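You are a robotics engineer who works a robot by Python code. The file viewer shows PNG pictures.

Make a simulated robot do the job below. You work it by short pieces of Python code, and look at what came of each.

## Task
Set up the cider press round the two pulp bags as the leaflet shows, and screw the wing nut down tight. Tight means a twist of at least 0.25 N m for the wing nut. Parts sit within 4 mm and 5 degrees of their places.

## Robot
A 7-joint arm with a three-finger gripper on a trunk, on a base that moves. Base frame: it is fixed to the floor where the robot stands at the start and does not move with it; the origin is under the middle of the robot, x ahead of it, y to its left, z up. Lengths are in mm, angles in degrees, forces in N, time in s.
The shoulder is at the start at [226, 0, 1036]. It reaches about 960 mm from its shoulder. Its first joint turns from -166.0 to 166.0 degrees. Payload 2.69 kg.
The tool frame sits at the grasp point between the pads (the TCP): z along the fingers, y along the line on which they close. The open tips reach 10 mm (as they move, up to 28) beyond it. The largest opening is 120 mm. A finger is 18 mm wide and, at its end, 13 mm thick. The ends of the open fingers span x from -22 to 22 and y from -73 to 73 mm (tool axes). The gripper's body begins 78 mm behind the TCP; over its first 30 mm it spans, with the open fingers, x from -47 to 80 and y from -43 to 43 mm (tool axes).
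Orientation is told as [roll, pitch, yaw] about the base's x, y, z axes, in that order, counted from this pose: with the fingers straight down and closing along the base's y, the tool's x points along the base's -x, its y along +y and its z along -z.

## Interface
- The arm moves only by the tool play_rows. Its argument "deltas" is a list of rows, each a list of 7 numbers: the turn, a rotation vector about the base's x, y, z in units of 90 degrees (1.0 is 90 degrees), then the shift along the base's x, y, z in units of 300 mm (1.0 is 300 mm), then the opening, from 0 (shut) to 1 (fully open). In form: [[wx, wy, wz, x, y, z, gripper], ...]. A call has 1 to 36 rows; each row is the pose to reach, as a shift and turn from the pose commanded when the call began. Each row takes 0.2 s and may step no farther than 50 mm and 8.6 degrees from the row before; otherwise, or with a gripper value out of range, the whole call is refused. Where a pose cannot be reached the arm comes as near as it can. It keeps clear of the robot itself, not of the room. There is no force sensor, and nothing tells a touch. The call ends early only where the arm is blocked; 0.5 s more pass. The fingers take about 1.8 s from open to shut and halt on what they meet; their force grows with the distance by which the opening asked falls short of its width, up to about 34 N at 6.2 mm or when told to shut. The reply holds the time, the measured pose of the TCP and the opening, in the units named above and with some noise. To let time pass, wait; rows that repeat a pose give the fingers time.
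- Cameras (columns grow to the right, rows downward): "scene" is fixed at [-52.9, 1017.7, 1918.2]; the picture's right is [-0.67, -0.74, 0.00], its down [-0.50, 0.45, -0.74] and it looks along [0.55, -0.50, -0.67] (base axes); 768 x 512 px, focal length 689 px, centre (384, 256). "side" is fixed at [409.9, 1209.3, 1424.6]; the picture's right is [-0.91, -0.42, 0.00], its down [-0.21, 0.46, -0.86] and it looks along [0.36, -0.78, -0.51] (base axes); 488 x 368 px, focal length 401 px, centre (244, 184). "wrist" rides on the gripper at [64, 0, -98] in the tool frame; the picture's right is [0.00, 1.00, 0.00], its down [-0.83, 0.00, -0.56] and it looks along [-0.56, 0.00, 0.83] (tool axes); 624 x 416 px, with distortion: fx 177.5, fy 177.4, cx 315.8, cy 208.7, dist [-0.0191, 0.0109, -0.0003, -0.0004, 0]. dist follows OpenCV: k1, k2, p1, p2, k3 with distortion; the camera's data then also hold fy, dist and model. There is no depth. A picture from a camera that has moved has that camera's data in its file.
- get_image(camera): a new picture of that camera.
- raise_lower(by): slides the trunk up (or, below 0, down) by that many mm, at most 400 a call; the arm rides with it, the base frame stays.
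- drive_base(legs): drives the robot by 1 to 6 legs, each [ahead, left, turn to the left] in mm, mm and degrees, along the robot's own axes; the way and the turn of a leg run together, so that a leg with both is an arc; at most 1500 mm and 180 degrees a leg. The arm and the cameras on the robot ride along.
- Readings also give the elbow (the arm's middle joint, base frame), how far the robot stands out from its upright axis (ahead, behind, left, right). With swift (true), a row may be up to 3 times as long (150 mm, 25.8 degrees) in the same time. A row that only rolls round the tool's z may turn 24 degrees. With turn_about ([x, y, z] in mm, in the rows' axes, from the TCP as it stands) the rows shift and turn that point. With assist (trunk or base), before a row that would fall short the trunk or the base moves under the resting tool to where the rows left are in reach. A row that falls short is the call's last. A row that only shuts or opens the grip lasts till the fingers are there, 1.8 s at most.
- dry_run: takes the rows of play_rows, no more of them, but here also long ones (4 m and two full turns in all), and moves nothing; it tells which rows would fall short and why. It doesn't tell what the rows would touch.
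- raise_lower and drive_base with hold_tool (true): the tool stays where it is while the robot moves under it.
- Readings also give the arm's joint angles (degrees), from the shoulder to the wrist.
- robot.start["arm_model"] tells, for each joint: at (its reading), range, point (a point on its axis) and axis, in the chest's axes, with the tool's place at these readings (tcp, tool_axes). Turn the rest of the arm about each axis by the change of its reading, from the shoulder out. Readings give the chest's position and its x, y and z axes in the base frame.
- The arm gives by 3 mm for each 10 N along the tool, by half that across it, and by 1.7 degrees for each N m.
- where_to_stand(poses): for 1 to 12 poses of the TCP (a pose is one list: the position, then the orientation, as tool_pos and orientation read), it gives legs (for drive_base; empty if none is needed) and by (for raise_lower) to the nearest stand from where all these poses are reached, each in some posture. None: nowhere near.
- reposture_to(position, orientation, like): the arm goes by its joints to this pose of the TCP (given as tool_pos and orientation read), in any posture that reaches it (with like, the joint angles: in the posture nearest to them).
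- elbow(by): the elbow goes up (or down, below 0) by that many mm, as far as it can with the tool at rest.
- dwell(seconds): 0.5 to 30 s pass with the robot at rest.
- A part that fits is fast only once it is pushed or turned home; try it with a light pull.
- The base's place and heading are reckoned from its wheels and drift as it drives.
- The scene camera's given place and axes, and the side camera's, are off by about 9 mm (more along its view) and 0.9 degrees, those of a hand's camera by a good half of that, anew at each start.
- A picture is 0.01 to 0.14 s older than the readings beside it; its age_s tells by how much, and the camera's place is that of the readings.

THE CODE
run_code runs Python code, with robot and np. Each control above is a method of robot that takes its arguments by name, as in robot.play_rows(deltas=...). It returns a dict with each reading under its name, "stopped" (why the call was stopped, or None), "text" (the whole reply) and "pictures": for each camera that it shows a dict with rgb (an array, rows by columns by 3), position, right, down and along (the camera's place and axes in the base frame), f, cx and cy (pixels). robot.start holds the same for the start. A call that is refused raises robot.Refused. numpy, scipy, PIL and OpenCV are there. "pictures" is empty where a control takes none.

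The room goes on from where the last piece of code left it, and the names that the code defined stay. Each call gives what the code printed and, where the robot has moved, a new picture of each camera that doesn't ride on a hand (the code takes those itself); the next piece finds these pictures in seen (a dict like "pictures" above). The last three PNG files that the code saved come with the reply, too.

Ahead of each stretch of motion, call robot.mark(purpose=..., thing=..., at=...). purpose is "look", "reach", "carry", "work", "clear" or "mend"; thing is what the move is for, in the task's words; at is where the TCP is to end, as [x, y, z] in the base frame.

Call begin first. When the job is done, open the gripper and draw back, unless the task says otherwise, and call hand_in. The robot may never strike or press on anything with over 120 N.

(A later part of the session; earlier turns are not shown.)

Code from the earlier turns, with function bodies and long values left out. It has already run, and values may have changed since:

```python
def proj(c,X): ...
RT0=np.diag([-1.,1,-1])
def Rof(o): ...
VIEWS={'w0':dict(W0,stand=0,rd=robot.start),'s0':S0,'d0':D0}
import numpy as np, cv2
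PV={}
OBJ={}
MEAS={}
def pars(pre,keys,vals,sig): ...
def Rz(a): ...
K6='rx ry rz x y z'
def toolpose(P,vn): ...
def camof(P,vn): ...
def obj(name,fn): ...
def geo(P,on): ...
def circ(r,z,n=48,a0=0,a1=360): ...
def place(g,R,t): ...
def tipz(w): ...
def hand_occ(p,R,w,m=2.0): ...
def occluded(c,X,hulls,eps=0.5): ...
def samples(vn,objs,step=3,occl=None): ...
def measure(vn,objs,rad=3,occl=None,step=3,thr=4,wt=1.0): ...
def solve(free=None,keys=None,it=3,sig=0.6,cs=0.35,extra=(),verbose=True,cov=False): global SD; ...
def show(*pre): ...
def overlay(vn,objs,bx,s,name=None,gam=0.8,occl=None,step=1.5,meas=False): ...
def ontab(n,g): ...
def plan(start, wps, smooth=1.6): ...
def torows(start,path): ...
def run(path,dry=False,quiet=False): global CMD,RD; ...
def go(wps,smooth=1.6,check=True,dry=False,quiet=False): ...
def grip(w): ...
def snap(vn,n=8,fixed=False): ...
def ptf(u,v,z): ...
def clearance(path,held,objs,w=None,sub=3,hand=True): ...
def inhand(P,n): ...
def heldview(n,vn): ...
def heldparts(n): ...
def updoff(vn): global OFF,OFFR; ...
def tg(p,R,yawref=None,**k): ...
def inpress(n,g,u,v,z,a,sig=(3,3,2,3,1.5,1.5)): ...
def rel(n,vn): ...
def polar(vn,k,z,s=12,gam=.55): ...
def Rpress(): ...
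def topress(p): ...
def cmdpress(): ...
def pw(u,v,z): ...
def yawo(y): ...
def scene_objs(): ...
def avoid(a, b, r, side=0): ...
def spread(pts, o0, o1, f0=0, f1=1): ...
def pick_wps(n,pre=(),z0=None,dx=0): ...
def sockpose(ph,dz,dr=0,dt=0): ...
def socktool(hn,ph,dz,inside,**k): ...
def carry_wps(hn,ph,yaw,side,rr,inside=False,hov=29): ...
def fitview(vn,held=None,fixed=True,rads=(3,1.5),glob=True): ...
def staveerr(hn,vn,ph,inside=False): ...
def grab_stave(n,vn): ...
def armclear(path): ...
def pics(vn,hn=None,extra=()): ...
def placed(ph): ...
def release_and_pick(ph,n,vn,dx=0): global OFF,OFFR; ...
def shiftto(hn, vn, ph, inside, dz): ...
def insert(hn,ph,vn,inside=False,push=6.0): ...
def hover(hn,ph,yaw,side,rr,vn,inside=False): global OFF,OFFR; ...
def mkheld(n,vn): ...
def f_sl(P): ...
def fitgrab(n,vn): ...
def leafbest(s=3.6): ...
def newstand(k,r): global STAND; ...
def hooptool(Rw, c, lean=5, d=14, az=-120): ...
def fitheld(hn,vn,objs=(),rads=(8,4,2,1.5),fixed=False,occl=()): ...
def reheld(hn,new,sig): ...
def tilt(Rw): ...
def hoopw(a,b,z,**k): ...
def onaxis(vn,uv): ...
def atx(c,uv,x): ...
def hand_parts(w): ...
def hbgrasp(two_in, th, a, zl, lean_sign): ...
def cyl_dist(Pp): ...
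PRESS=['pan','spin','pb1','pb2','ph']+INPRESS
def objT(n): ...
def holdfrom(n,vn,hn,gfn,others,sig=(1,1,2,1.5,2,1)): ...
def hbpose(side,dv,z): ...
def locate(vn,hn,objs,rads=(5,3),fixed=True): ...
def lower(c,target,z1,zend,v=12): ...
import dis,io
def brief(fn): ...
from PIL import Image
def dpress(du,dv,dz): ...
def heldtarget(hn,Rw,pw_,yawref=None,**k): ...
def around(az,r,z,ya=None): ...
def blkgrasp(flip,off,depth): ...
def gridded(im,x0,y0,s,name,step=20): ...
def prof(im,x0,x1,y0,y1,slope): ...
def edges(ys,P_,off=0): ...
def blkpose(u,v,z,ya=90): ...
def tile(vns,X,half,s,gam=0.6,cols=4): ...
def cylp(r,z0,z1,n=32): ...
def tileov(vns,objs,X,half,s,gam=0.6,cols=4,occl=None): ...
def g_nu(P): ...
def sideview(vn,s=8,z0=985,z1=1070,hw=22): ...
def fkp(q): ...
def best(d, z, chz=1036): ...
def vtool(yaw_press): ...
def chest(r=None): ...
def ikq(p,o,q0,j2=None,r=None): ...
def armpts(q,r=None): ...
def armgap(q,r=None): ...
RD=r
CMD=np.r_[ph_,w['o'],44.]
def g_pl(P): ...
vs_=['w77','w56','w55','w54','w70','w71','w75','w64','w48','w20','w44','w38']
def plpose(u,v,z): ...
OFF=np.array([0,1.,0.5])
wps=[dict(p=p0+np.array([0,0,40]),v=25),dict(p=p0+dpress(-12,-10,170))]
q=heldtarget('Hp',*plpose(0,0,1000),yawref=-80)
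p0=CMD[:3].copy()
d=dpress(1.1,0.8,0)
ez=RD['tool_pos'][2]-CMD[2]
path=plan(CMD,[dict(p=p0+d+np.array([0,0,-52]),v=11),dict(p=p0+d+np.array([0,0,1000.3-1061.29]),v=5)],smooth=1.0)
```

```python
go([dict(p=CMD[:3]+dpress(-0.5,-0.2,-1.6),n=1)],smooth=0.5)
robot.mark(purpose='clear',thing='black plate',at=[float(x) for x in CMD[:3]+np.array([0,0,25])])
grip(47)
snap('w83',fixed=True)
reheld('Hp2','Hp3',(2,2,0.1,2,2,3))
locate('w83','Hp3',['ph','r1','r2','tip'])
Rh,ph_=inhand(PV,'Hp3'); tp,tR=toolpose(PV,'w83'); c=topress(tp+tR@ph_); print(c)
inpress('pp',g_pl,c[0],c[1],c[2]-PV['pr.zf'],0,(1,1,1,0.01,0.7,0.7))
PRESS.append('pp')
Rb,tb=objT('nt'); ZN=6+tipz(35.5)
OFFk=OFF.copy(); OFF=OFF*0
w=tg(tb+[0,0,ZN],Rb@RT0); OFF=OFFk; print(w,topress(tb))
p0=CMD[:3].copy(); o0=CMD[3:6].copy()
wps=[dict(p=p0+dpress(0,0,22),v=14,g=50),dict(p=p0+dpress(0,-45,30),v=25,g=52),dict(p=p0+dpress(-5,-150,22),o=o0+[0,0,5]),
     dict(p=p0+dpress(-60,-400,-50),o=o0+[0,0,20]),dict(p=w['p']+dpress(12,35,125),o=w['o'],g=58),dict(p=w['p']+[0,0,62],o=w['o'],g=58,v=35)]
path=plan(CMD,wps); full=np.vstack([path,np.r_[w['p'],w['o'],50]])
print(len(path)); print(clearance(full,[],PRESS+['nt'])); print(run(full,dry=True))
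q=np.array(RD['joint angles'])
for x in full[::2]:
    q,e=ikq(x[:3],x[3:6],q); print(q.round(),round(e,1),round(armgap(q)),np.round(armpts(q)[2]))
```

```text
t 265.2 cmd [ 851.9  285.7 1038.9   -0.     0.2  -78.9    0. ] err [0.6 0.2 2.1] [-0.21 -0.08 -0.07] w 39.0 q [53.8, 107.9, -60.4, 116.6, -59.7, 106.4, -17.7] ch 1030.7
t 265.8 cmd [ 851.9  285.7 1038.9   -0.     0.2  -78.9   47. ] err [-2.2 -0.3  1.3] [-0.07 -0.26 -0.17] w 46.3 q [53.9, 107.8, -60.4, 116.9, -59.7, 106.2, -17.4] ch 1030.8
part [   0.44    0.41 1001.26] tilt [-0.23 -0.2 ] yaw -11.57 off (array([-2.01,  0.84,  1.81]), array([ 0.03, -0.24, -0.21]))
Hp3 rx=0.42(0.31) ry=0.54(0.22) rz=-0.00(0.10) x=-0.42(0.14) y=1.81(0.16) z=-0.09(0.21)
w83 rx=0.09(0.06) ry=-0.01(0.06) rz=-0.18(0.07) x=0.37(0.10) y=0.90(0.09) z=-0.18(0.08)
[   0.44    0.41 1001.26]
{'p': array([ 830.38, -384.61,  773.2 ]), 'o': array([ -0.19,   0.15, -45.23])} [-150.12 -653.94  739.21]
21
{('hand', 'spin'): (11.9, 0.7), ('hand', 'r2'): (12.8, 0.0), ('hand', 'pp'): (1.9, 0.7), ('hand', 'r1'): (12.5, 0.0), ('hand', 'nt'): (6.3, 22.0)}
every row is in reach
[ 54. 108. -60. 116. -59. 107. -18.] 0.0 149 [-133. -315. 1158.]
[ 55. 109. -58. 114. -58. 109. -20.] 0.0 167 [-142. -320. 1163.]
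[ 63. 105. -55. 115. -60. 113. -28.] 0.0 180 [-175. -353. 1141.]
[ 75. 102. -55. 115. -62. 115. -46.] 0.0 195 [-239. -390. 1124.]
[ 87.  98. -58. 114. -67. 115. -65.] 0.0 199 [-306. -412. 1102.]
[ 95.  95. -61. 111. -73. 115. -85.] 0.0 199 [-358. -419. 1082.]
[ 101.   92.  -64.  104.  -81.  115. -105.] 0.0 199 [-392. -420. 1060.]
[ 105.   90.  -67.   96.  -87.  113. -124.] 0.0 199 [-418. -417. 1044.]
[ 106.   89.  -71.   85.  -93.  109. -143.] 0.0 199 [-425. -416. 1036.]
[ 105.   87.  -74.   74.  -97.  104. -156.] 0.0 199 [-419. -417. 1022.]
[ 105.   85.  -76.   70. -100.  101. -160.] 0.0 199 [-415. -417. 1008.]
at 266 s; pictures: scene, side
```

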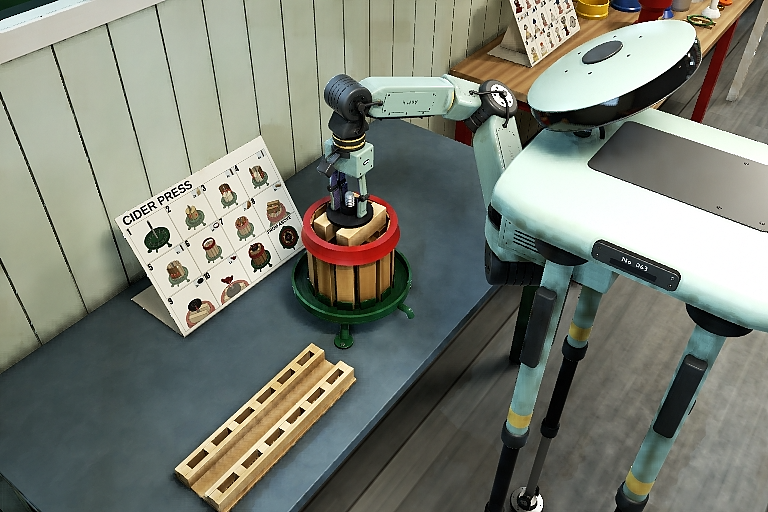

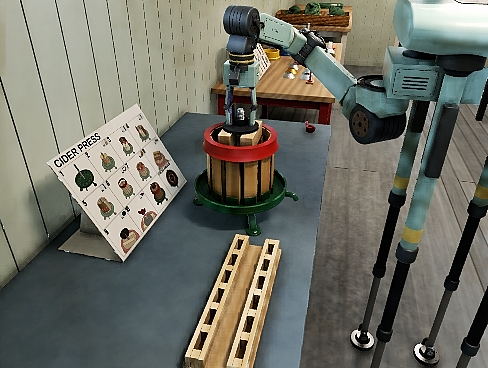

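```python
for sg in (1,-1):
    rp=np.array([np.r_[CMD[:3]+[0,0,25],CMD[3:5],CMD[5]+sg*k*8,47] for k in range(0,31)])
    print(sg,robot.dry_run(deltas=torows(CMD,rp))['text'])
run(path[:2])
robot.mark(purpose='reach',thing='wing nut',at=[float(x) for x in w['p']])
run(path[2:])
snap('w84',fixed=True)
for rad in (7,4,2):
    measure('w84',['nt'],rad=rad,step=1.5)
    solve(free=['nt.x','nt.y','nt.a'],keys=[('w84','nt')],verbose=False)
show('nt'); print(updoff('w84'))
overlay('w84',['nt'],(240,90,400,230),7,name='o1.png',gam=0.7)
```

```text
1 would fall short: row 22, 23, 24, 25, 26, 27, 28, 29, 30, 31 (row 22: joint 6, 7 at its end (1 is at the shoulder); short by 2.0 mm and 9.0 degrees; another posture of the arm reaches the last pose; with assist the robot looks for a place from which the rows are in reach)
-1 would fall short: row 27, 28, 29, 30, 31 (row 27: joint 2, 7 at its end (1 is at the shoulder); short by 2.0 mm and 7.0 degrees; another posture of the arm reaches the last pose; with assist the robot looks for a place from which the rows are in reach)
t 266.8 cmd [ 852.2  284.5 1054.8   -0.     0.2  -78.9   49.2] err [-2.  -0.2 -0.5] [ 0.28  0.02 -0.27] w 49.6 q [53.9, 108.5, -59.1, 115.3, -58.4, 107.3, -18.0] ch 1030.7
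t 271.2 cmd [ 830.4 -384.6  835.2   -0.2    0.1  -45.2   58. ] err [-0.8  3.2 -0. ] [ 0.17 -0.1   0.03] w 57.2 q [106.4, 93.7, -89.0, 71.2, -86.8, 92.4, -158.6] ch 1032.0
nt x=823.71(0.11) y=-388.67(0.12) a=-45.54(0.23)
(array([-2.28,  2.7 ,  1.06]), array([0.14, 0.03, 0.14]))
at 271 s; pictures: scene, side, o1.png
```

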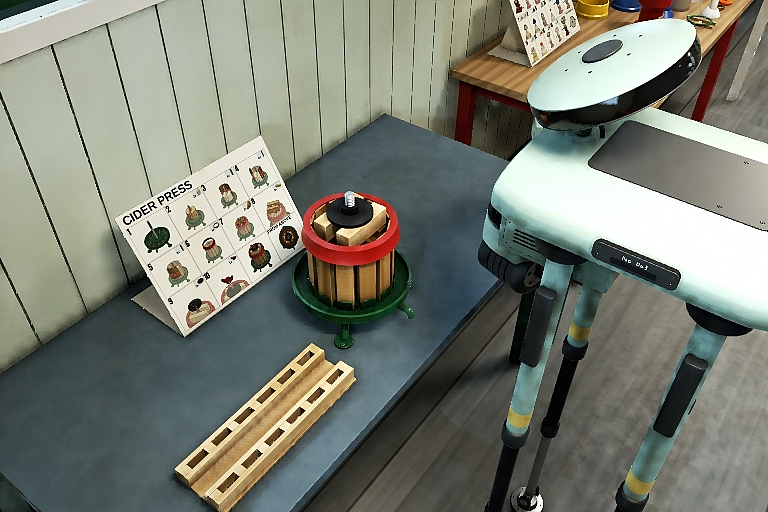

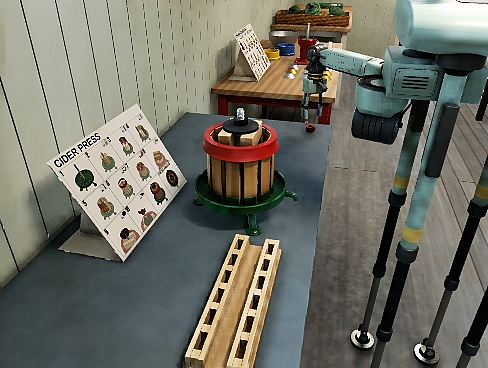

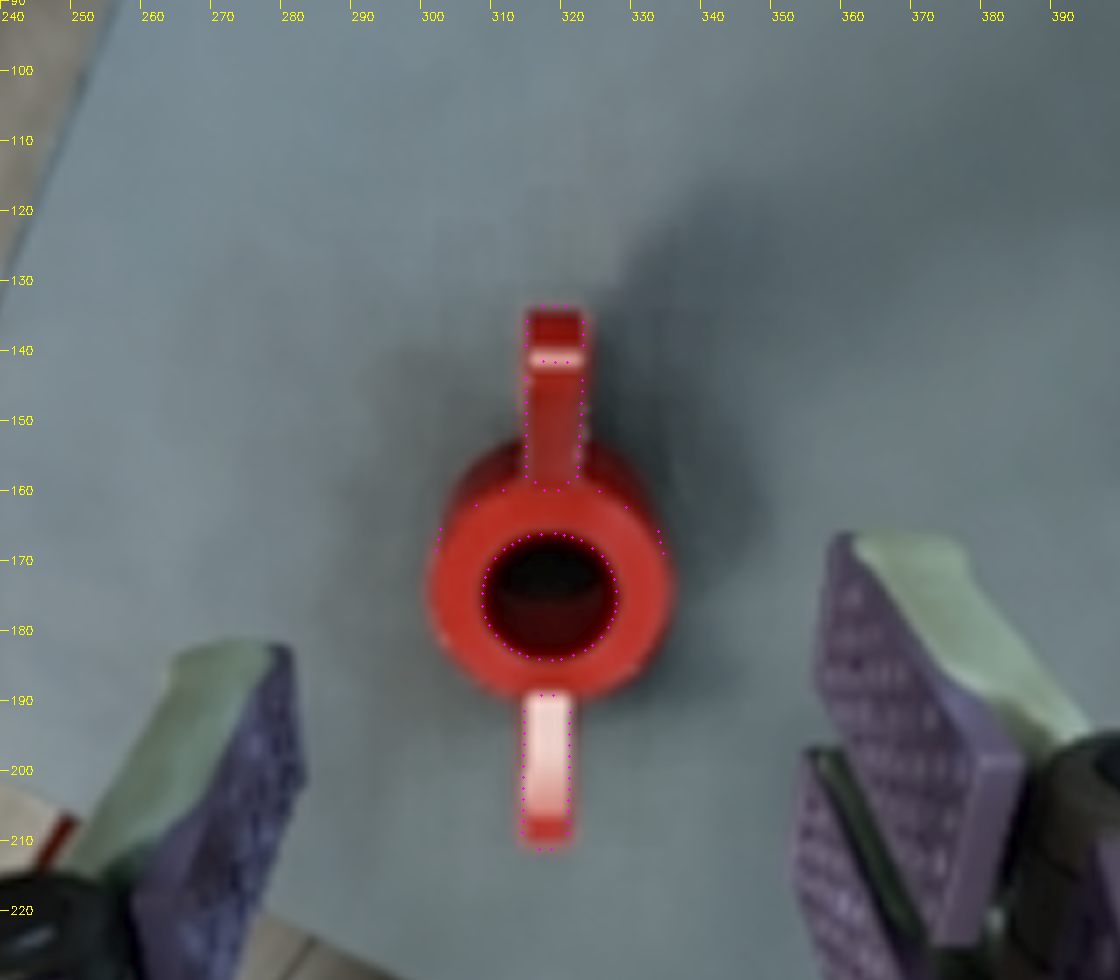

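```python
def g_nu(P):
    q={k:P['nu.'+k] for k in 'R H rh tw r1 z0 r2 z2 r3 z3 z4'.split()}
    prof=[(q['R']-1.5,q['z0']),(q['r1'],q['z0']+1),(q['r2'],q['z2']),(q['r3'],q['z3']),(q['R']-1.5,q['z4'])]
    W=[np.array([[s*r,y,z] for r,z in prof for y in (-q['tw']/2,q['tw']/2)]) for s in (1,-1)]
    return dict(parts=[cylp(q['R'],0,q['H'],32)]+W,curves=[circ(q['rh'],q['H']+0.05,24),circ(q['R']+0.02,q['H']+0.05,16,20,160),circ(q['R']+0.02,q['H']+0.05,16,200,340)])
obj('nt',ontab('nt',g_nu))
vs_=['w51','w1','w67','w2','w84']
fr_=['nt.x','nt.y','nt.a']+['nu.'+k for k in 'R H rh tw r1 z0 r2 z2 r3 z3 z4'.split()]+[v+'.'+k for v in ['w51','w1','w67','w2'] for k in K6]
for rad in (3,2,1.5):
    for vn in vs_: measure(vn,['nt'],rad=rad,step=1.5,thr=3)
    solve(free=fr_,keys=[(vn,'nt') for vn in vs_ if (vn,'nt') in MEAS],verbose=False)
show('nt','nu')
Rb,tb=objT('nt'); OFF=OFF*np.array([0.7,0.7,0.7]); w=tg(tb+[0,0,ZN],Rb@RT0); print(w)
wps=[dict(p=w['p']+np.array([0,0,26]),o=w['o'],g=52,v=23),dict(p=w['p'],o=w['o'],g=47,v=12)]
path=plan(CMD,wps); print(clearance(path,[],['nt']))
run(path)
snap('w85a'); 
for rad in (4,2):
    measure('w85a',['nt'],rad=rad,step=1.5)
    solve(free=['w85a.'+k for k in K6],keys=[('w85a','nt')],verbose=False)
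tp,tR=toolpose(PV,'w85a'); print('nut in tool',tR.T@(tb-tp))
overlay('w85a',['nt'],(240,110,400,270),7,name='o1.png',gam=0.7)
```

```text
nt x=823.44(0.11) y=-388.56(0.11) a=-45.46(0.18)
nu R=17.53(0.06) H=23.25(0.23) rh=10.17(0.08) tw=7.00(0.17) r1=28.96(0.53) z0=6.45(0.40) r2=41.36(0.30) z2=26.41(0.66) r3=35.96(0.22) z3=35.48(0.38) z4=23.17(0.36)
{'p': array([ 833.17, -387.78,  772.46]), 'o': array([ -0.07,  -0.12, -45.79])}
{('hand', 'nt'): (5.9, 5.3)}
t 273.1 cmd [ 833.2 -387.8  772.5   -0.1   -0.1  -45.8   47. ] err [ 1.7  0.4 -1.5] [0.14 0.03 0.19] w 46.5 q [105.4, 89.0, -92.5, 69.4, -90.1, 87.3, -158.9] ch 1031.9
nut in tool [ 2.22 -0.33 32.58]
at 273 s; pictures: scene, side, o1.png
```

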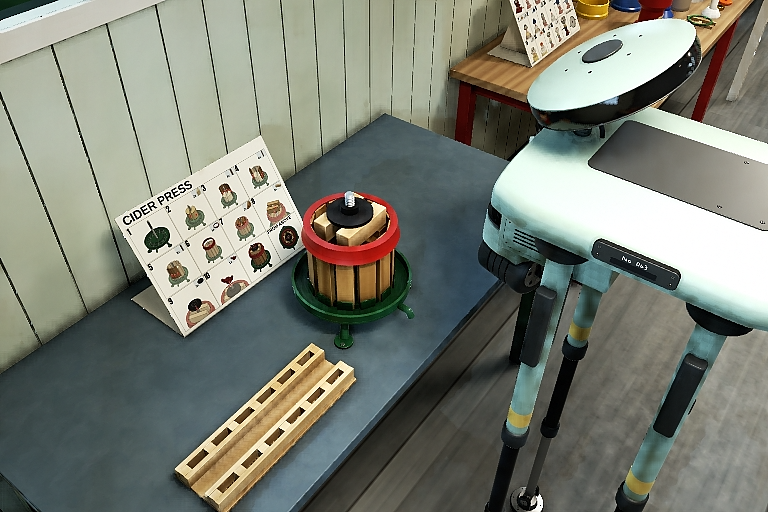

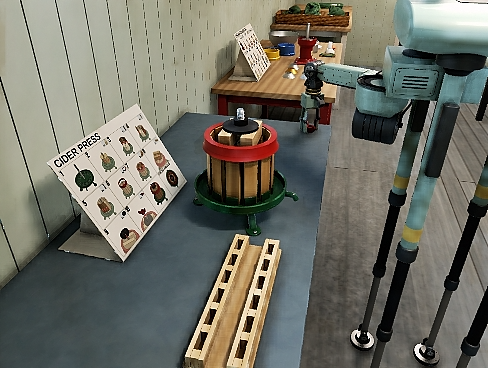

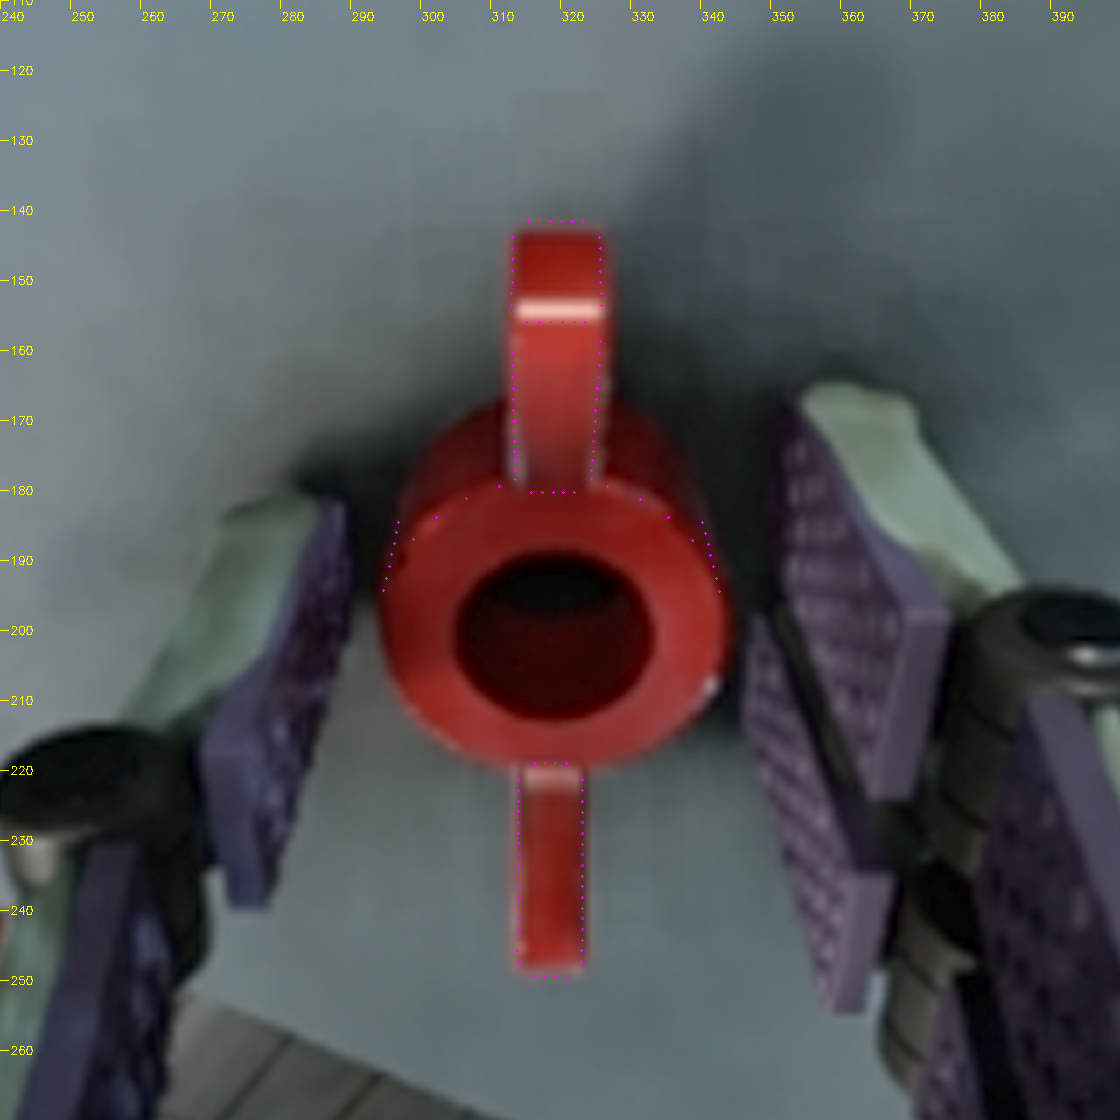

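```python
s_=samples('w85a',['nt'],1.5,None)['nt']; print(len(s_['I']),np.unique(s_['I']))
a,b,o=geo(PV,'nt'); print([len(x) for x in a],[len(x) for x in b])
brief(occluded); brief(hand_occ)
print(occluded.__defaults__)
```

```text
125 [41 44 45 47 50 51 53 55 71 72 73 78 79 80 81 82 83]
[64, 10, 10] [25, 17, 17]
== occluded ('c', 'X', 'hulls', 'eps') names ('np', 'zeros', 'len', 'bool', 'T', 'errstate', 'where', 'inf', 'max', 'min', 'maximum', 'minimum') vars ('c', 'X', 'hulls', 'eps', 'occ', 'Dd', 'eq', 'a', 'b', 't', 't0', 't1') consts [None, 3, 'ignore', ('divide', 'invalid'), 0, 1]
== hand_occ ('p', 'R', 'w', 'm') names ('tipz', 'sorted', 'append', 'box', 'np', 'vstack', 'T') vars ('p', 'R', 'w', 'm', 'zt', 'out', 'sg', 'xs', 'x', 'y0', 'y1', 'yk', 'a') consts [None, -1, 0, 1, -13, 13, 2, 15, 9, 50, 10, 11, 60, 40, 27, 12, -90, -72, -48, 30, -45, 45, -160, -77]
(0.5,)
at 273 s; pictures: none, as the robot has not moved
```

```python
c_=camof(PV,'w85a')
for x in b: print(proj(c_,x)[::4].round(1).tolist())
print(np.linalg.norm(np.diff(proj(c_,b[0]),axis=0),axis=1).round(2))
dis.dis(samples)
```

```text
31 (u)
                LOAD_CONST               0 (None)
                LOAD_CONST               0 (None)
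                BUILD_SLICE              2
                LOAD_CONST               9 (1)
                BUILD_TUPLE              2
                BINARY_SUBSCR
                LOAD_FAST                0 (vn)
                LOAD_CONST               3 (0)
                BINARY_SUBSCR
                LOAD_CONST               4 ('w')
                COMPARE_OP              88 (bool(==))
                POP_JUMP_IF_FALSE        2 (to L40)
                LOAD_CONST              20 (316)
                JUMP_FORWARD             4 (to L41)
       L40:     LOAD_FAST                6 (Hh)
                LOAD_CONST              19 (5)
                BINARY_OP               10 (-)
       L41:     COMPARE_OP               2 (<)
                BINARY_OP                1 (&)
                LOAD_GLOBAL             24 (np)
                LOAD_ATTR               55 (hypot + NULL|self)
                LOAD_FAST               33 (q)
                LOAD_CONST               0 (None)
                LOAD_CONST               0 (None)
                BUILD_SLICE              2
                LOAD_CONST               3 (0)
                BUILD_TUPLE              2
                BINARY_SUBSCR
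                LOAD_FAST               33 (q)
                LOAD_CONST               0 (None)
                LOAD_CONST               0 (None)
                BUILD_SLICE              2
                LOAD_CONST               9 (1)
                BUILD_TUPLE              2
                BINARY_SUBSCR
                CALL                     2
                LOAD_CONST              21 (2.3)
                LOAD_FAST               33 (q)
                LOAD_CONST               0 (None)
                LOAD_CONST               0 (None)
                BUILD_SLICE              2
                LOAD_CONST               2 (2)
                BUILD_TUPLE              2
                BINARY_SUBSCR
                BINARY_OP                5 (*)
                COMPARE_OP               2 (<)
                BINARY_OP                1 (&)
                STORE_FAST              34 (ok)

  27            LOAD_FAST                5 (v)
                LOAD_ATTR               57 (get + NULL|self)
                LOAD_CONST              22 ('mask')
                BUILD_LIST               0
                CALL                     2
                GET_ITER
       L42:     FOR_ITER                63 (to L43)
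                UNPACK_SEQUENCE          4
                STORE_FAST              35 (x0)
                STORE_FAST              36 (y0)
                STORE_FAST              37 (x1)
                STORE_FAST              38 (y1)
                LOAD_FAST               34 (ok)
                LOAD_FAST               31 (u)
                LOAD_CONST               0 (None)
                LOAD_CONST               0 (None)
                BUILD_SLICE              2
                LOAD_CONST               3 (0)
                BUILD_TUPLE              2
                BINARY_SUBSCR
                LOAD_FAST               35 (x0)
                COMPARE_OP             132 (>)
                LOAD_FAST               31 (u)
                LOAD_CONST               0 (None)
                LOAD_CONST               0 (None)
                BUILD_SLICE              2
                LOAD_CONST               3 (0)
                BUILD_TUPLE              2
                BINARY_SUBSCR
                LOAD_FAST               37 (x1)
                COMPARE_OP               2 (<)
                BINARY_OP                1 (&)
                LOAD_FAST               31 (u)
                LOAD_CONST               0 (None)
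                LOAD_CONST               0 (None)
                BUILD_SLICE              2
                LOAD_CONST               9 (1)
                BUILD_TUPLE              2
                BINARY_SUBSCR
                LOAD_FAST               36 (y0)
                COMPARE_OP             132 (>)
                BINARY_OP                1 (&)
                LOAD_FAST               31 (u)
                LOAD_CONST               0 (None)
                LOAD_CONST               0 (None)
                BUILD_SLICE              2
                LOAD_CONST               9 (1)
                BUILD_TUPLE              2
                BINARY_SUBSCR
                LOAD_FAST               38 (y1)
                COMPARE_OP               2 (<)
                BINARY_OP                1 (&)
                UNARY_INVERT
                BINARY_OP               14 (&=)
                STORE_FAST              34 (ok)
                JUMP_BACKWARD           65 (to L42)
       L43:     END_FOR
                POP_TOP

  28            LOAD_GLOBAL             59 (occluded + NULL)
                LOAD_FAST                4 (c)
                LOAD_CONST               8 ('position')
                BINARY_SUBSCR
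                LOAD_FAST               30 (Xs)
                LOAD_FAST               34 (ok)
                BINARY_SUBSCR
                LOAD_FAST                8 (hulls)
                CALL                     3
                UNARY_INVERT
                LOAD_FAST               34 (ok)
                LOAD_FAST               34 (ok)
                STORE_SUBSCR

  29            LOAD_FAST               34 (ok)
                LOAD_ATTR               61 (any + NULL|self)
                CALL                     0
                TO_BOOL
                POP_JUMP_IF_TRUE         3 (to L44)
                EXTENDED_ARG             3
                JUMP_BACKWARD          975 (to L20)
       L44:     LOAD_GLOBAL             63 (dict + NULL)
                LOAD_FAST               22 (I)
                LOAD_FAST               34 (ok)
                BINARY_SUBSCR
                LOAD_FAST               23 (J)
                LOAD_FAST               34 (ok)
                BINARY_SUBSCR
                LOAD_FAST               24 (T)
                LOAD_FAST               34 (ok)
                BINARY_SUBSCR
                LOAD_FAST               31 (u)
                LOAD_FAST               34 (ok)
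                BINARY_SUBSCR
                LOAD_FAST               32 (tg)
                LOAD_FAST               34 (ok)
                BINARY_SUBSCR
                LOAD_CONST              23 (('I', 'J', 'T', 'u', 'tg'))
                CALL_KW                  5
                LOAD_FAST_LOAD_FAST    233 (out, on)
                STORE_SUBSCR
                EXTENDED_ARG             3
                JUMP_BACKWARD         1008 (to L20)

   8   L45:     END_FOR
                POP_TOP

  30            LOAD_FAST               14 (out)
                RETURN_VALUE

  --   L46:     SWAP                     2
                POP_TOP

   4            SWAP                     2
                STORE_FAST              13 (x)
                RERAISE                  0

  --   L47:     SWAP                     2
                POP_TOP

   5            SWAP                     2
                STORE_FAST              13 (x)
                RERAISE                  0

  --   L48:     SWAP                     2
                POP_TOP

   6            SWAP                     2
                STORE_FAST              13 (x)
                RERAISE                  0

  --   L49:     SWAP                     2
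                POP_TOP

  10            SWAP                     3
                STORE_FAST              20 (j)
                STORE_FAST              19 (i)
                RERAISE                  0

  --   L50:     SWAP                     2
                POP_TOP

  11            SWAP                     2
                STORE_FAST              19 (i)
                RERAISE                  0
ExceptionTable:
  L5 to L8 -> L46 [4]
  L10 to L13 -> L47 [3]
  L15 to L18 -> L48 [3]
  L22 to L25 -> L49 [6]
  L28 to L31 -> L50 [5]
at 273 s; pictures: none, as the robot has not moved
```

```python
for x in b: print(proj(c_,x)[::4].round(1).tolist())
print(np.linalg.norm(np.diff(proj(c_,b[0]),axis=0),axis=1).round(2))
obj('ntc',lambda P: dict(curves=OBJ['nt'](P)['curves']))
s_=samples('w85a',['ntc'],1.5,None); print({k:len(v['I']) for k,v in s_.items()})
from scipy.spatial import ConvexHull
for i,h in enumerate(a):
    print(i,occluded(c_['position'],b[0],[ConvexHull(h).equations]).astype(int))
hs=hand_occ(*toolpose(PV,'w85a'),46.5)
print([int(occluded(c_['position'],b[0],[ConvexHull(h).equations]).sum()) for h in hs], VIEWS['w85a'].get('wid'))
print(b[0][:2],a[0][32:34])
```

```text
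[[318.7, 212.9], [330.9, 207.2], [331.6, 195.0], [318.9, 188.4], [306.2, 194.9], [306.6, 207.1], [318.7, 212.9]]
[[326.5, 219.7], [338.1, 212.8], [343.5, 201.2], [340.1, 188.6], [328.1, 179.8]]
[[309.9, 179.8], [297.8, 188.5], [294.1, 201.1], [299.3, 212.7], [310.8, 219.7]]
[3.58 3.54 3.45 3.35 3.26 3.21 3.22 3.32 3.47 3.65 3.81 3.9  3.91 3.82 3.68 3.5  3.33 3.23 3.19 3.24 3.33 3.43 3.52 3.57]
{}
0 [0 0 0 0 0 0 0 0 0 0 0 0 0 0 0 0 0 0 0 0 0 0 0 0 0]
1 [0 0 0 0 0 0 0 0 0 0 0 0 0 0 0 0 0 0 0 0 0 0 0 0 0]
2 [0 0 0 0 0 0 0 0 0 0 0 0 0 0 0 0 0 0 0 0 0 0 0 0 0]
[0, 0, 0, 0, 0, 0, 0] 46.5
[[ 830.57 -395.81  762.51]
 [ 832.21 -393.71  762.51]] [[ 835.73 -401.05  762.46]
 [ 837.93 -398.41  762.46]]
at 273 s; pictures: none, as the robot has not moved
```

```python
def g_nu(P):
    q={k:P['nu.'+k] for k in 'R H rh tw r1 z0 r2 z2 r3 z3 z4'.split()}
    prof=[(q['R']-1.5,q['z0']),(q['r1'],q['z0']+1),(q['r2'],q['z2']),(q['r3'],q['z3']),(q['R']-1.5,q['z4'])]
    W=[np.array([[s*r,y,z] for r,z in prof for y in (-q['tw']/2,q['tw']/2)]) for s in (1,-1)]
    return dict(parts=[cylp(q['R'],0,q['H'],72)]+W,curves=[circ(q['rh'],q['H']+0.05,48)])
obj('nt',ontab('nt',g_nu))
for k in list(MEAS):
    if k[1]=='nt': del MEAS[k]
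vs_=['w51','w1','w67','w2','w84','w85a']
fr_=['nt.x','nt.y','nt.a']+['nu.'+k for k in 'R H rh tw r1 z0 r2 z2 r3 z3 z4'.split()]+[v+'.'+k for v in ['w51','w1','w67','w2','w85a'] for k in K6]
for rad in (3,2,1.5):
    for vn in vs_: measure(vn,['nt'],rad=rad,step=1.5,thr=3)
    solve(free=fr_,keys=[(vn,'nt') for vn in vs_ if (vn,'nt') in MEAS],verbose=False)
show('nt','nu','w85a')
Rb,tb=objT('nt'); tp,tR=toolpose(PV,'w85a'); print('nut in tool',tR.T@(tb-tp))
overlay('w85a',['nt'],(240,110,400,270),7,name='o1.png',gam=0.7)
```

```text
nt x=823.44(0.10) y=-388.41(0.10) a=-45.29(0.12)
nu R=17.53(0.06) H=23.33(0.22) rh=10.21(0.05) tw=7.56(0.10) r1=29.11(0.52) z0=6.64(0.40) r2=40.82(0.22) z2=26.48(0.79) r3=36.24(0.16) z3=35.20(0.34) z4=23.58(0.32)
w85a rx=0.01(0.12) ry=-0.03(0.12) rz=-0.04(0.11) x=-0.38(0.15) y=-0.44(0.15) z=-0.16(0.34)
nut in tool [ 2.25 -0.1  32.46]
at 273 s; pictures: o1.png
```

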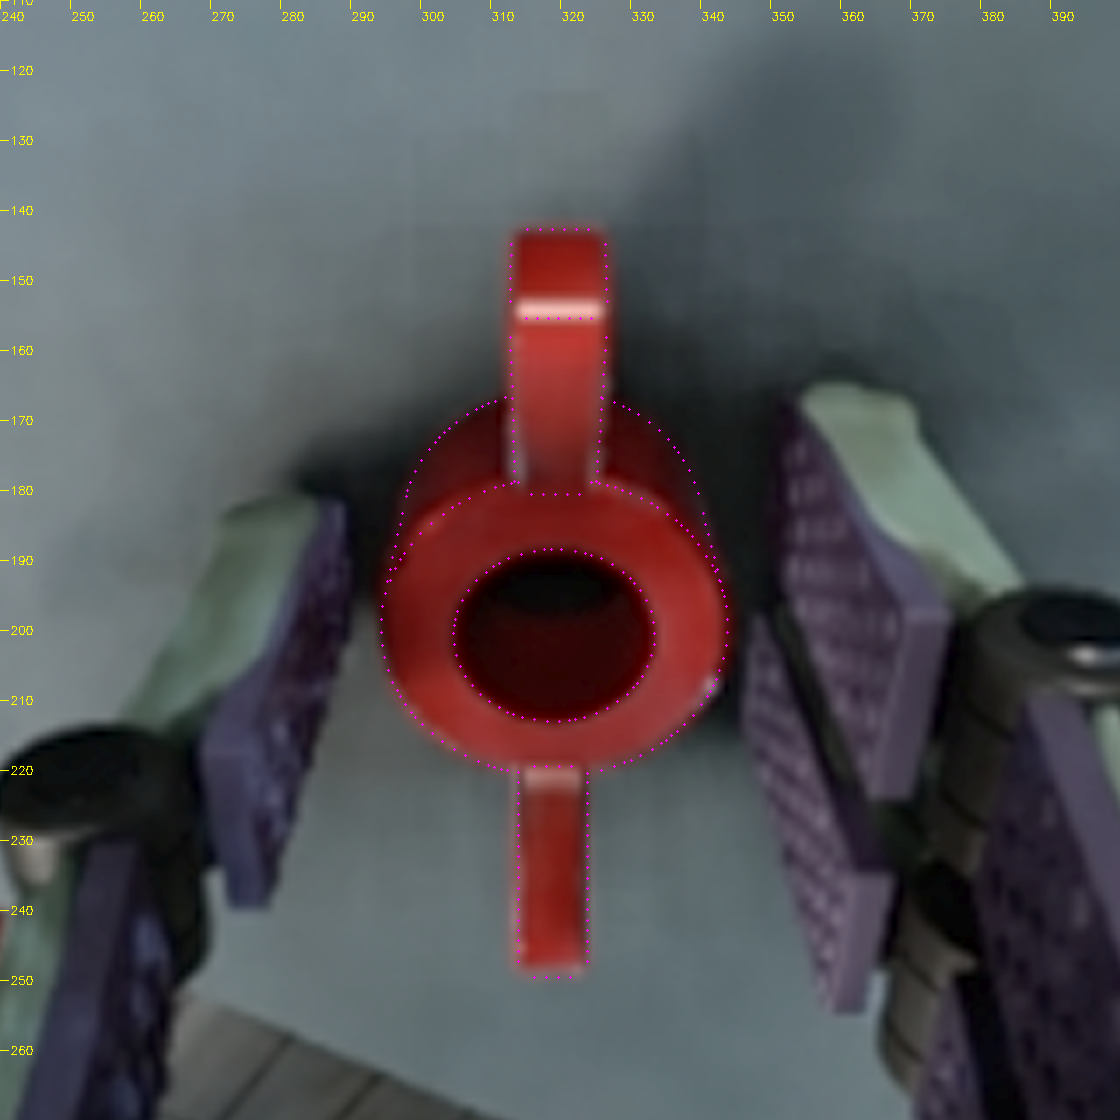

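```python
Rt=Rof(CMD[3:6])
go([dict(p=CMD[:3]+Rt[:,0]*1.9+[0,0,0.8],g=41,n=1)],smooth=0.5)
grip(0)
snap('w85')
holdfrom('nt','w85','Hn',g_nu,[])
print(inhand(PV,'Hn'))
overlay('w85',['Hn@w85'],(240,110,400,270),7,name='o1.png',gam=0.7)
```

```text
t 273.7 cmd [ 831.8 -386.4  773.3   -0.1   -0.1  -45.8   41. ] err [ 0.9 -1.   0.5] [ 0.06 -0.04  0.19] w 41.0 q [105.6, 89.1, -92.4, 69.7, -90.0, 87.4, -158.9] ch 1032.0
t 274.5 cmd [ 831.8 -386.4  773.3   -0.1   -0.1  -45.8    0. ] err [ 1.1 -0.8  0.6] [ 0.06 -0.04  0.19] w 34.3 q [105.6, 89.1, -92.4, 69.7, -90.0, 87.4, -158.9] ch 1032.0
off (array([ 0.11, -0.78,  1.5 ]), array([ 0.12, -0.03,  0.23])) part [-149.95 -655.64  740.01] [0.01 0.31] was [-149.15 -655.28  739.21]
Hn rx=0.25(0.55) ry=0.18(0.43) rz=0.00(0.16) x=0.02(0.20) y=-0.71(0.11) z=-0.80(0.45)
(array([[-1.,  0., -0.],
       [ 0.,  1.,  0.],
       [ 0.,  0., -1.]]), array([ 1.48, -0.14, 34.74]))
at 275 s; pictures: scene, side, o1.png
```

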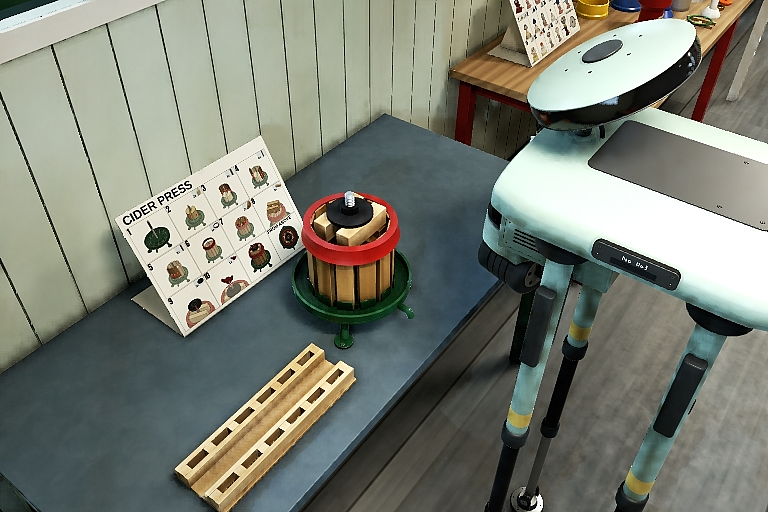

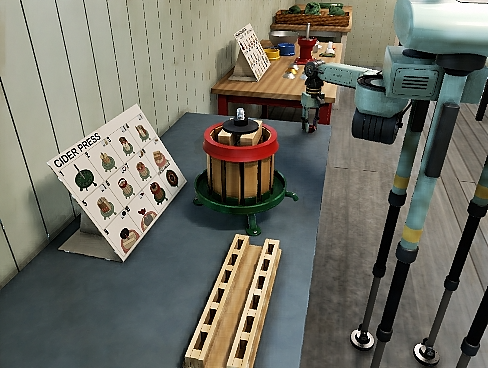

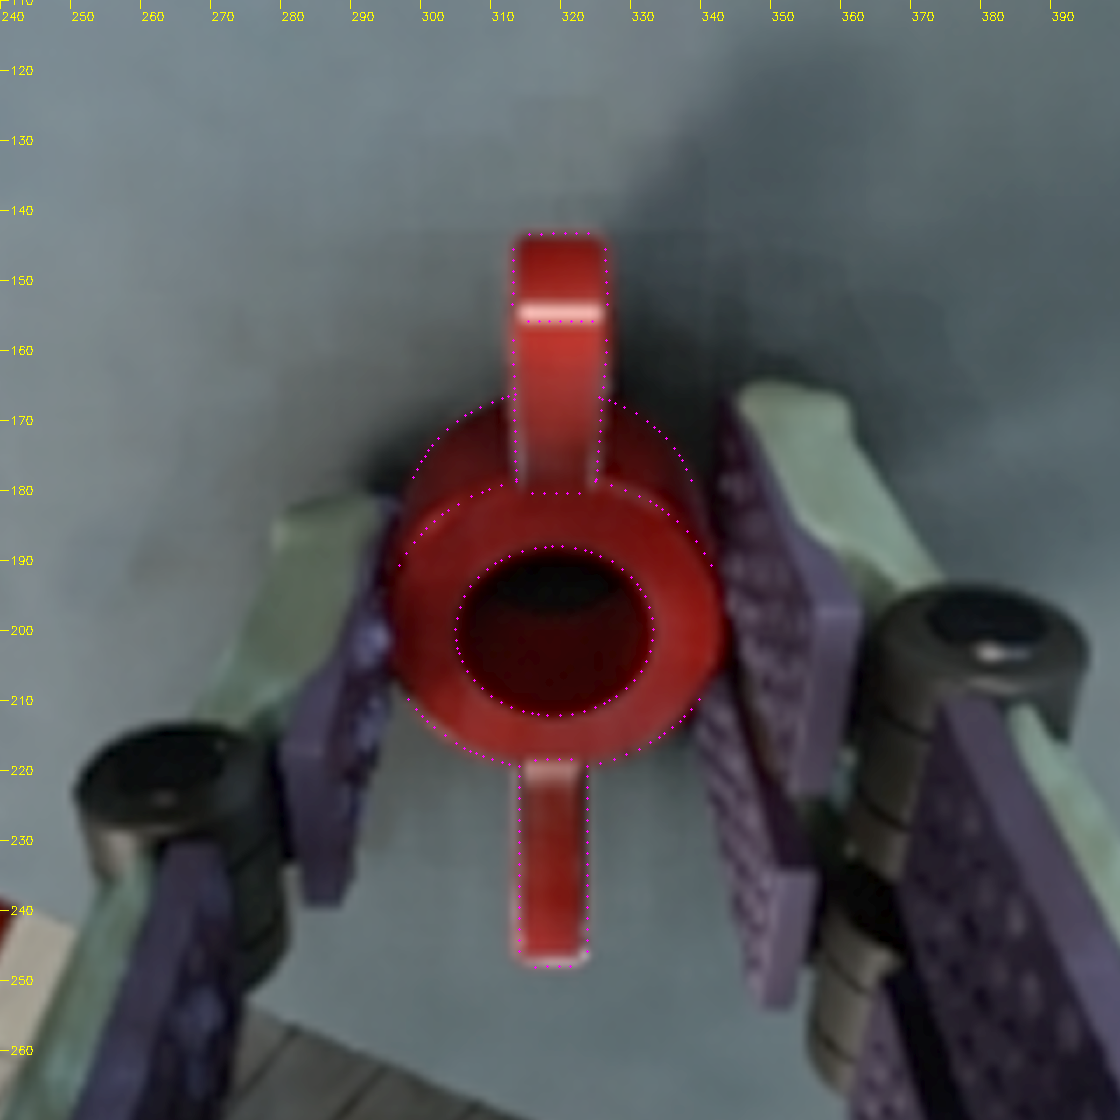

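```python
def nutpose(u,v,z,toolyaw):
    # nut upright, turned so that the tool has the given yaw (odometry frame)
    Rt=Rz(toolyaw+PV['st4.a'])@RT0; R_=Rt@inhand(PV,'Hn')[0]
    return Rz(np.degrees(np.arctan2(R_[1,0],R_[0,0]))),ptf(u,v,z)
OFF=np.array([-0.6,0.5,0.3]); OFFR=np.eye(3)
p0=CMD[:3].copy(); o0=CMD[3:6].copy()
wps=[dict(p=p0+np.array([0,0,40]),v=25),dict(p=p0+dpress(15,50,135),o=o0+[0,0,6])]
for u,v,z,y in [(-80,-420,995,-8),(-30,-190,1066,33),(-4,-40,1076,58),(0,0,1068,62),(0,0,1061,62)]:
    R_,t_=nutpose(u,v,z,y); q=heldtarget('Hn',R_,t_,yawref=y); q['o'][:2]=0; wps.append(q)
wps[-1]['v']=7; wps[-2]['v']=22
path=plan(CMD,wps); print(len(path),wps[-1])
print(clearance(path,heldparts('Hn'),['spin','ph','r1','r2','pp'],w=34.3))
print(run(path,dry=True))
q=np.array(RD['joint angles'])
for x in path[::2]:
    q,e=ikq(x[:3],x[3:6],q); print(q.round(),round(e,1),round(armgap(q)),x[5].round())
```

```text
23 {'p': array([ 852.93,  286.67, 1095.45]), 'o': array([ 0.,  0., 62.]), 'v': 7}
{('hand', 'spin'): (14.0, 23.0), ('held', 'spin'): (7.2, 23.0)}
every row is in reach
[ 106.   90.  -92.   70.  -90.   88. -159.] 0.0 199 -46.0
[ 107.   94.  -89.   73.  -87.   92. -158.] 0.0 199 -44.0
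[ 108.   99.  -84.   81.  -82.   97. -157.] 0.0 199 -39.0
[ 110.  103.  -79.   91.  -77.  101. -158.] 0.0 199 -27.0
[ 108.  106.  -73.   98.  -71.  104. -159.] 0.0 199 -15.0
[ 105.  109.  -67.  104.  -65.  106. -160.] 0.0 199 -2.0
[ 100.  111.  -62.  109.  -59.  107. -162.] 0.0 199 13.0
[  91.  115.  -58.  111.  -54.  107. -163.] 0.0 199 28.0
[  80.  118.  -57.  111.  -50.  106. -165.] 0.0 199 42.0
[  68.  122.  -59.  110.  -49.  104. -168.] 0.0 193 56.0
[  60.  123.  -61.  109.  -49.  102. -168.] 0.0 186 61.0
[  60.  123.  -62.  110.  -49.  101. -168.] 0.0 185 62.0
at 275 s; pictures: scene, side
```

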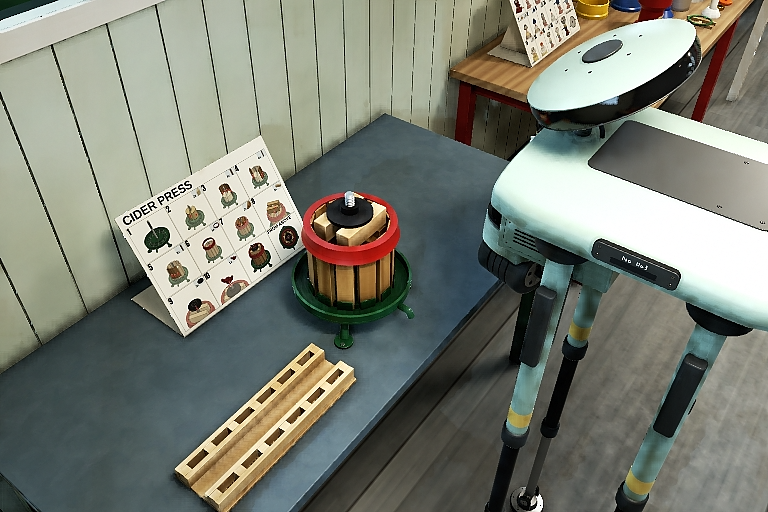

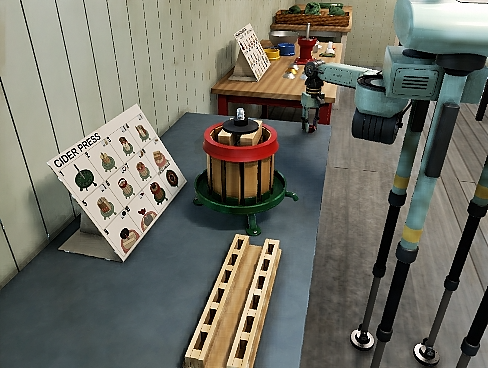

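```python
robot.mark(purpose='carry',thing='wing nut',at=[float(x) for x in wps[-1]['p']-[0,0,11]])
run(path)
snap('w86',fixed=True)
reheld('Hn','Hn1',(0.7,0.7,1,0.5,0.5,0.7))
heldview('Hn1','w86')
for rad in (6,4):
    measure('w86',['ph','r1','r2','pp'],rad=rad,occl=['Hn1@w86'])
    solve(free=['w86.'+k for k in K6],keys=[k for k in MEAS if k[0]=='w86'],verbose=False)
locate('w86','Hn1',['ph','r1','r2','pp'])
print(inhand(PV,'Hn1'))
overlay('w86',['Hn1@w86','ph','r1','r2','pp','tip'],(200,50,440,270),5.5,name='o1.png',gam=0.65)
```

```text
t 279.7 cmd [ 852.9  286.7 1095.4    0.     0.    62.     0. ] err [0.5 1.1 0.1] [0.01 0.22 0.2 ] w 34.3 q [53.7, 114.2, -57.6, 109.5, -54.3, 108.9, -161.8] ch 1030.2
part [   0.31   -0.24 1060.49] tilt [-0.42  0.46] yaw 50.76 off (array([-0.11,  0.53, -0.21]), array([0.05, 0.33, 0.29]))
Hn1 rx=-0.07(0.37) ry=0.27(0.37) rz=0.50(0.15) x=-0.13(0.16) y=-0.03(0.09) z=0.02(0.30)
w86 rx=0.04(0.07) ry=0.09(0.07) rz=-0.06(0.08) x=-0.36(0.16) y=-0.15(0.16) z=-0.46(0.16)
(array([[-1.  , -0.01, -0.01],
       [-0.01,  1.  ,  0.  ],
       [ 0.01,  0.  , -1.  ]]), array([ 1.51, -0.12, 34.75]))
at 280 s; pictures: scene, side, o1.png
```

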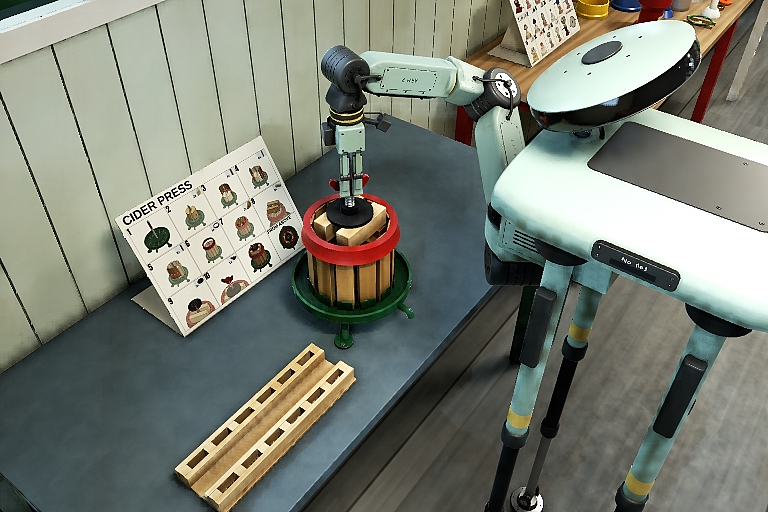

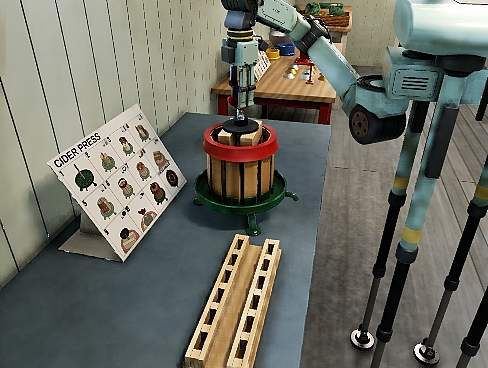

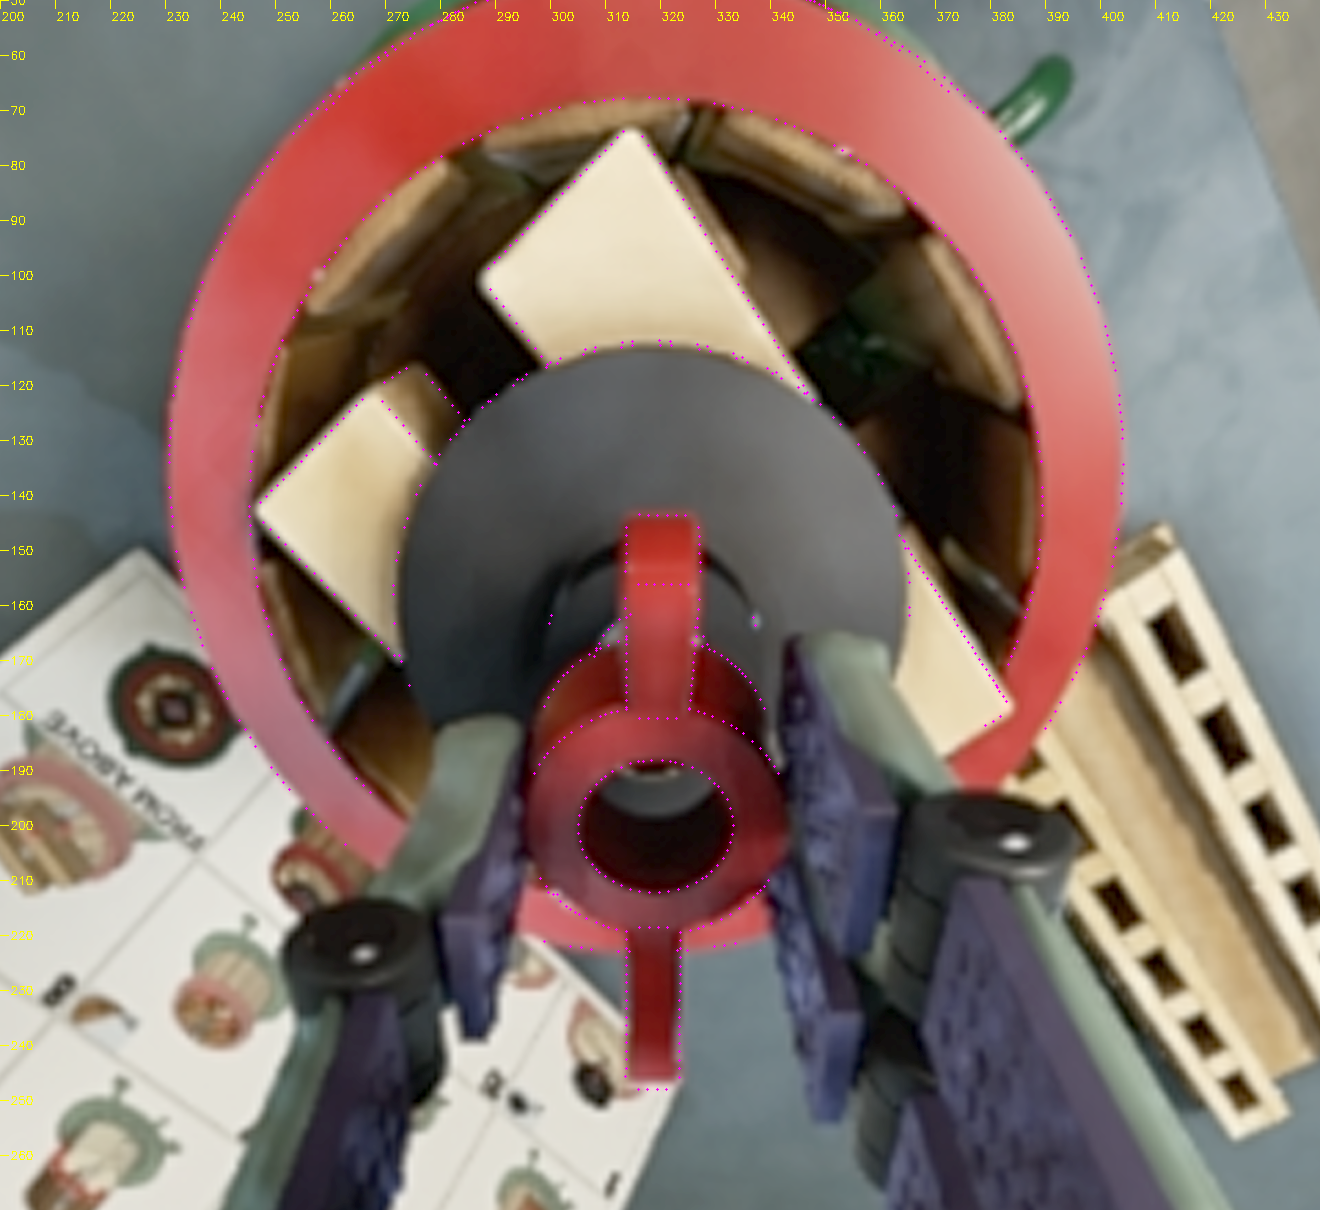

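```python
p0=CMD[:3].copy()
path=plan(CMD,[dict(p=p0+dpress(-0.1,0.3,-6),n=1),dict(p=p0+dpress(-0.1,0.3,1048-1060.49),n=2)],smooth=0.8)
run(path)
HN=['Hn1']
def nutlook(vn,pic=True,sig=(0.7,0.7,3,0.7,0.7,1.2),objs=('ph','r1','r2','pp')):
    snap(vn,n=5)
    hn='Hn_'+vn; reheld(HN[-1],hn,sig); HN.append(hn); heldview(hn,vn)
    objs=list(objs)
    for rad in (5,3):
        measure(vn,objs,rad=rad,occl=[hn+'@'+vn])
        solve(free=[vn+'.'+k for k in K6],keys=[k for k in MEAS if k[0]==vn and k[1] in objs],verbose=False)
    locate(vn,hn,objs,fixed=False)
    R_,p_=inhand(PV,hn); print('in hand',p_.round(2),'turn',np.degrees(np.arctan2(-R_[1,0],-R_[0,0])).round(2),'cmd z - nut', (CMD[2]-p_[2]).round(2))
    if pic: overlay(vn,[hn+'@'+vn]+objs+['tip'],(200,50,440,270),5.5,name='o1.png',gam=0.65)
nutlook('w87')
```

```text
t 280.8 cmd [ 852.8  286.9 1083.     0.     0.    62.     0. ] err [ 1.9  0.6 -0.3] [-0.04  0.14  0.2 ] w 34.3 q [53.9, 113.2, -58.4, 111.1, -55.2, 107.9, -161.3] ch 1030.2
part [   0.31    0.2  1048.37] tilt [-0.56  0.69] yaw 50.76 off (array([0.05, 0.82, 0.1 ]), array([0.02, 0.36, 0.29]))
Hn_w87 rx=-0.07(0.43) ry=0.21(0.42) rz=0.01(0.16) x=0.01(0.20) y=-0.04(0.10) z=-0.05(0.41)
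w87 rx=0.13(0.07) ry=0.21(0.07) rz=-0.02(0.08) x=-0.40(0.15) y=0.44(0.15) z=0.38(0.14)
in hand [ 1.65 -0.12 34.7 ] turn 0.43 cmd z - nut 1048.26
at 281 s; pictures: scene, side, o1.png
```

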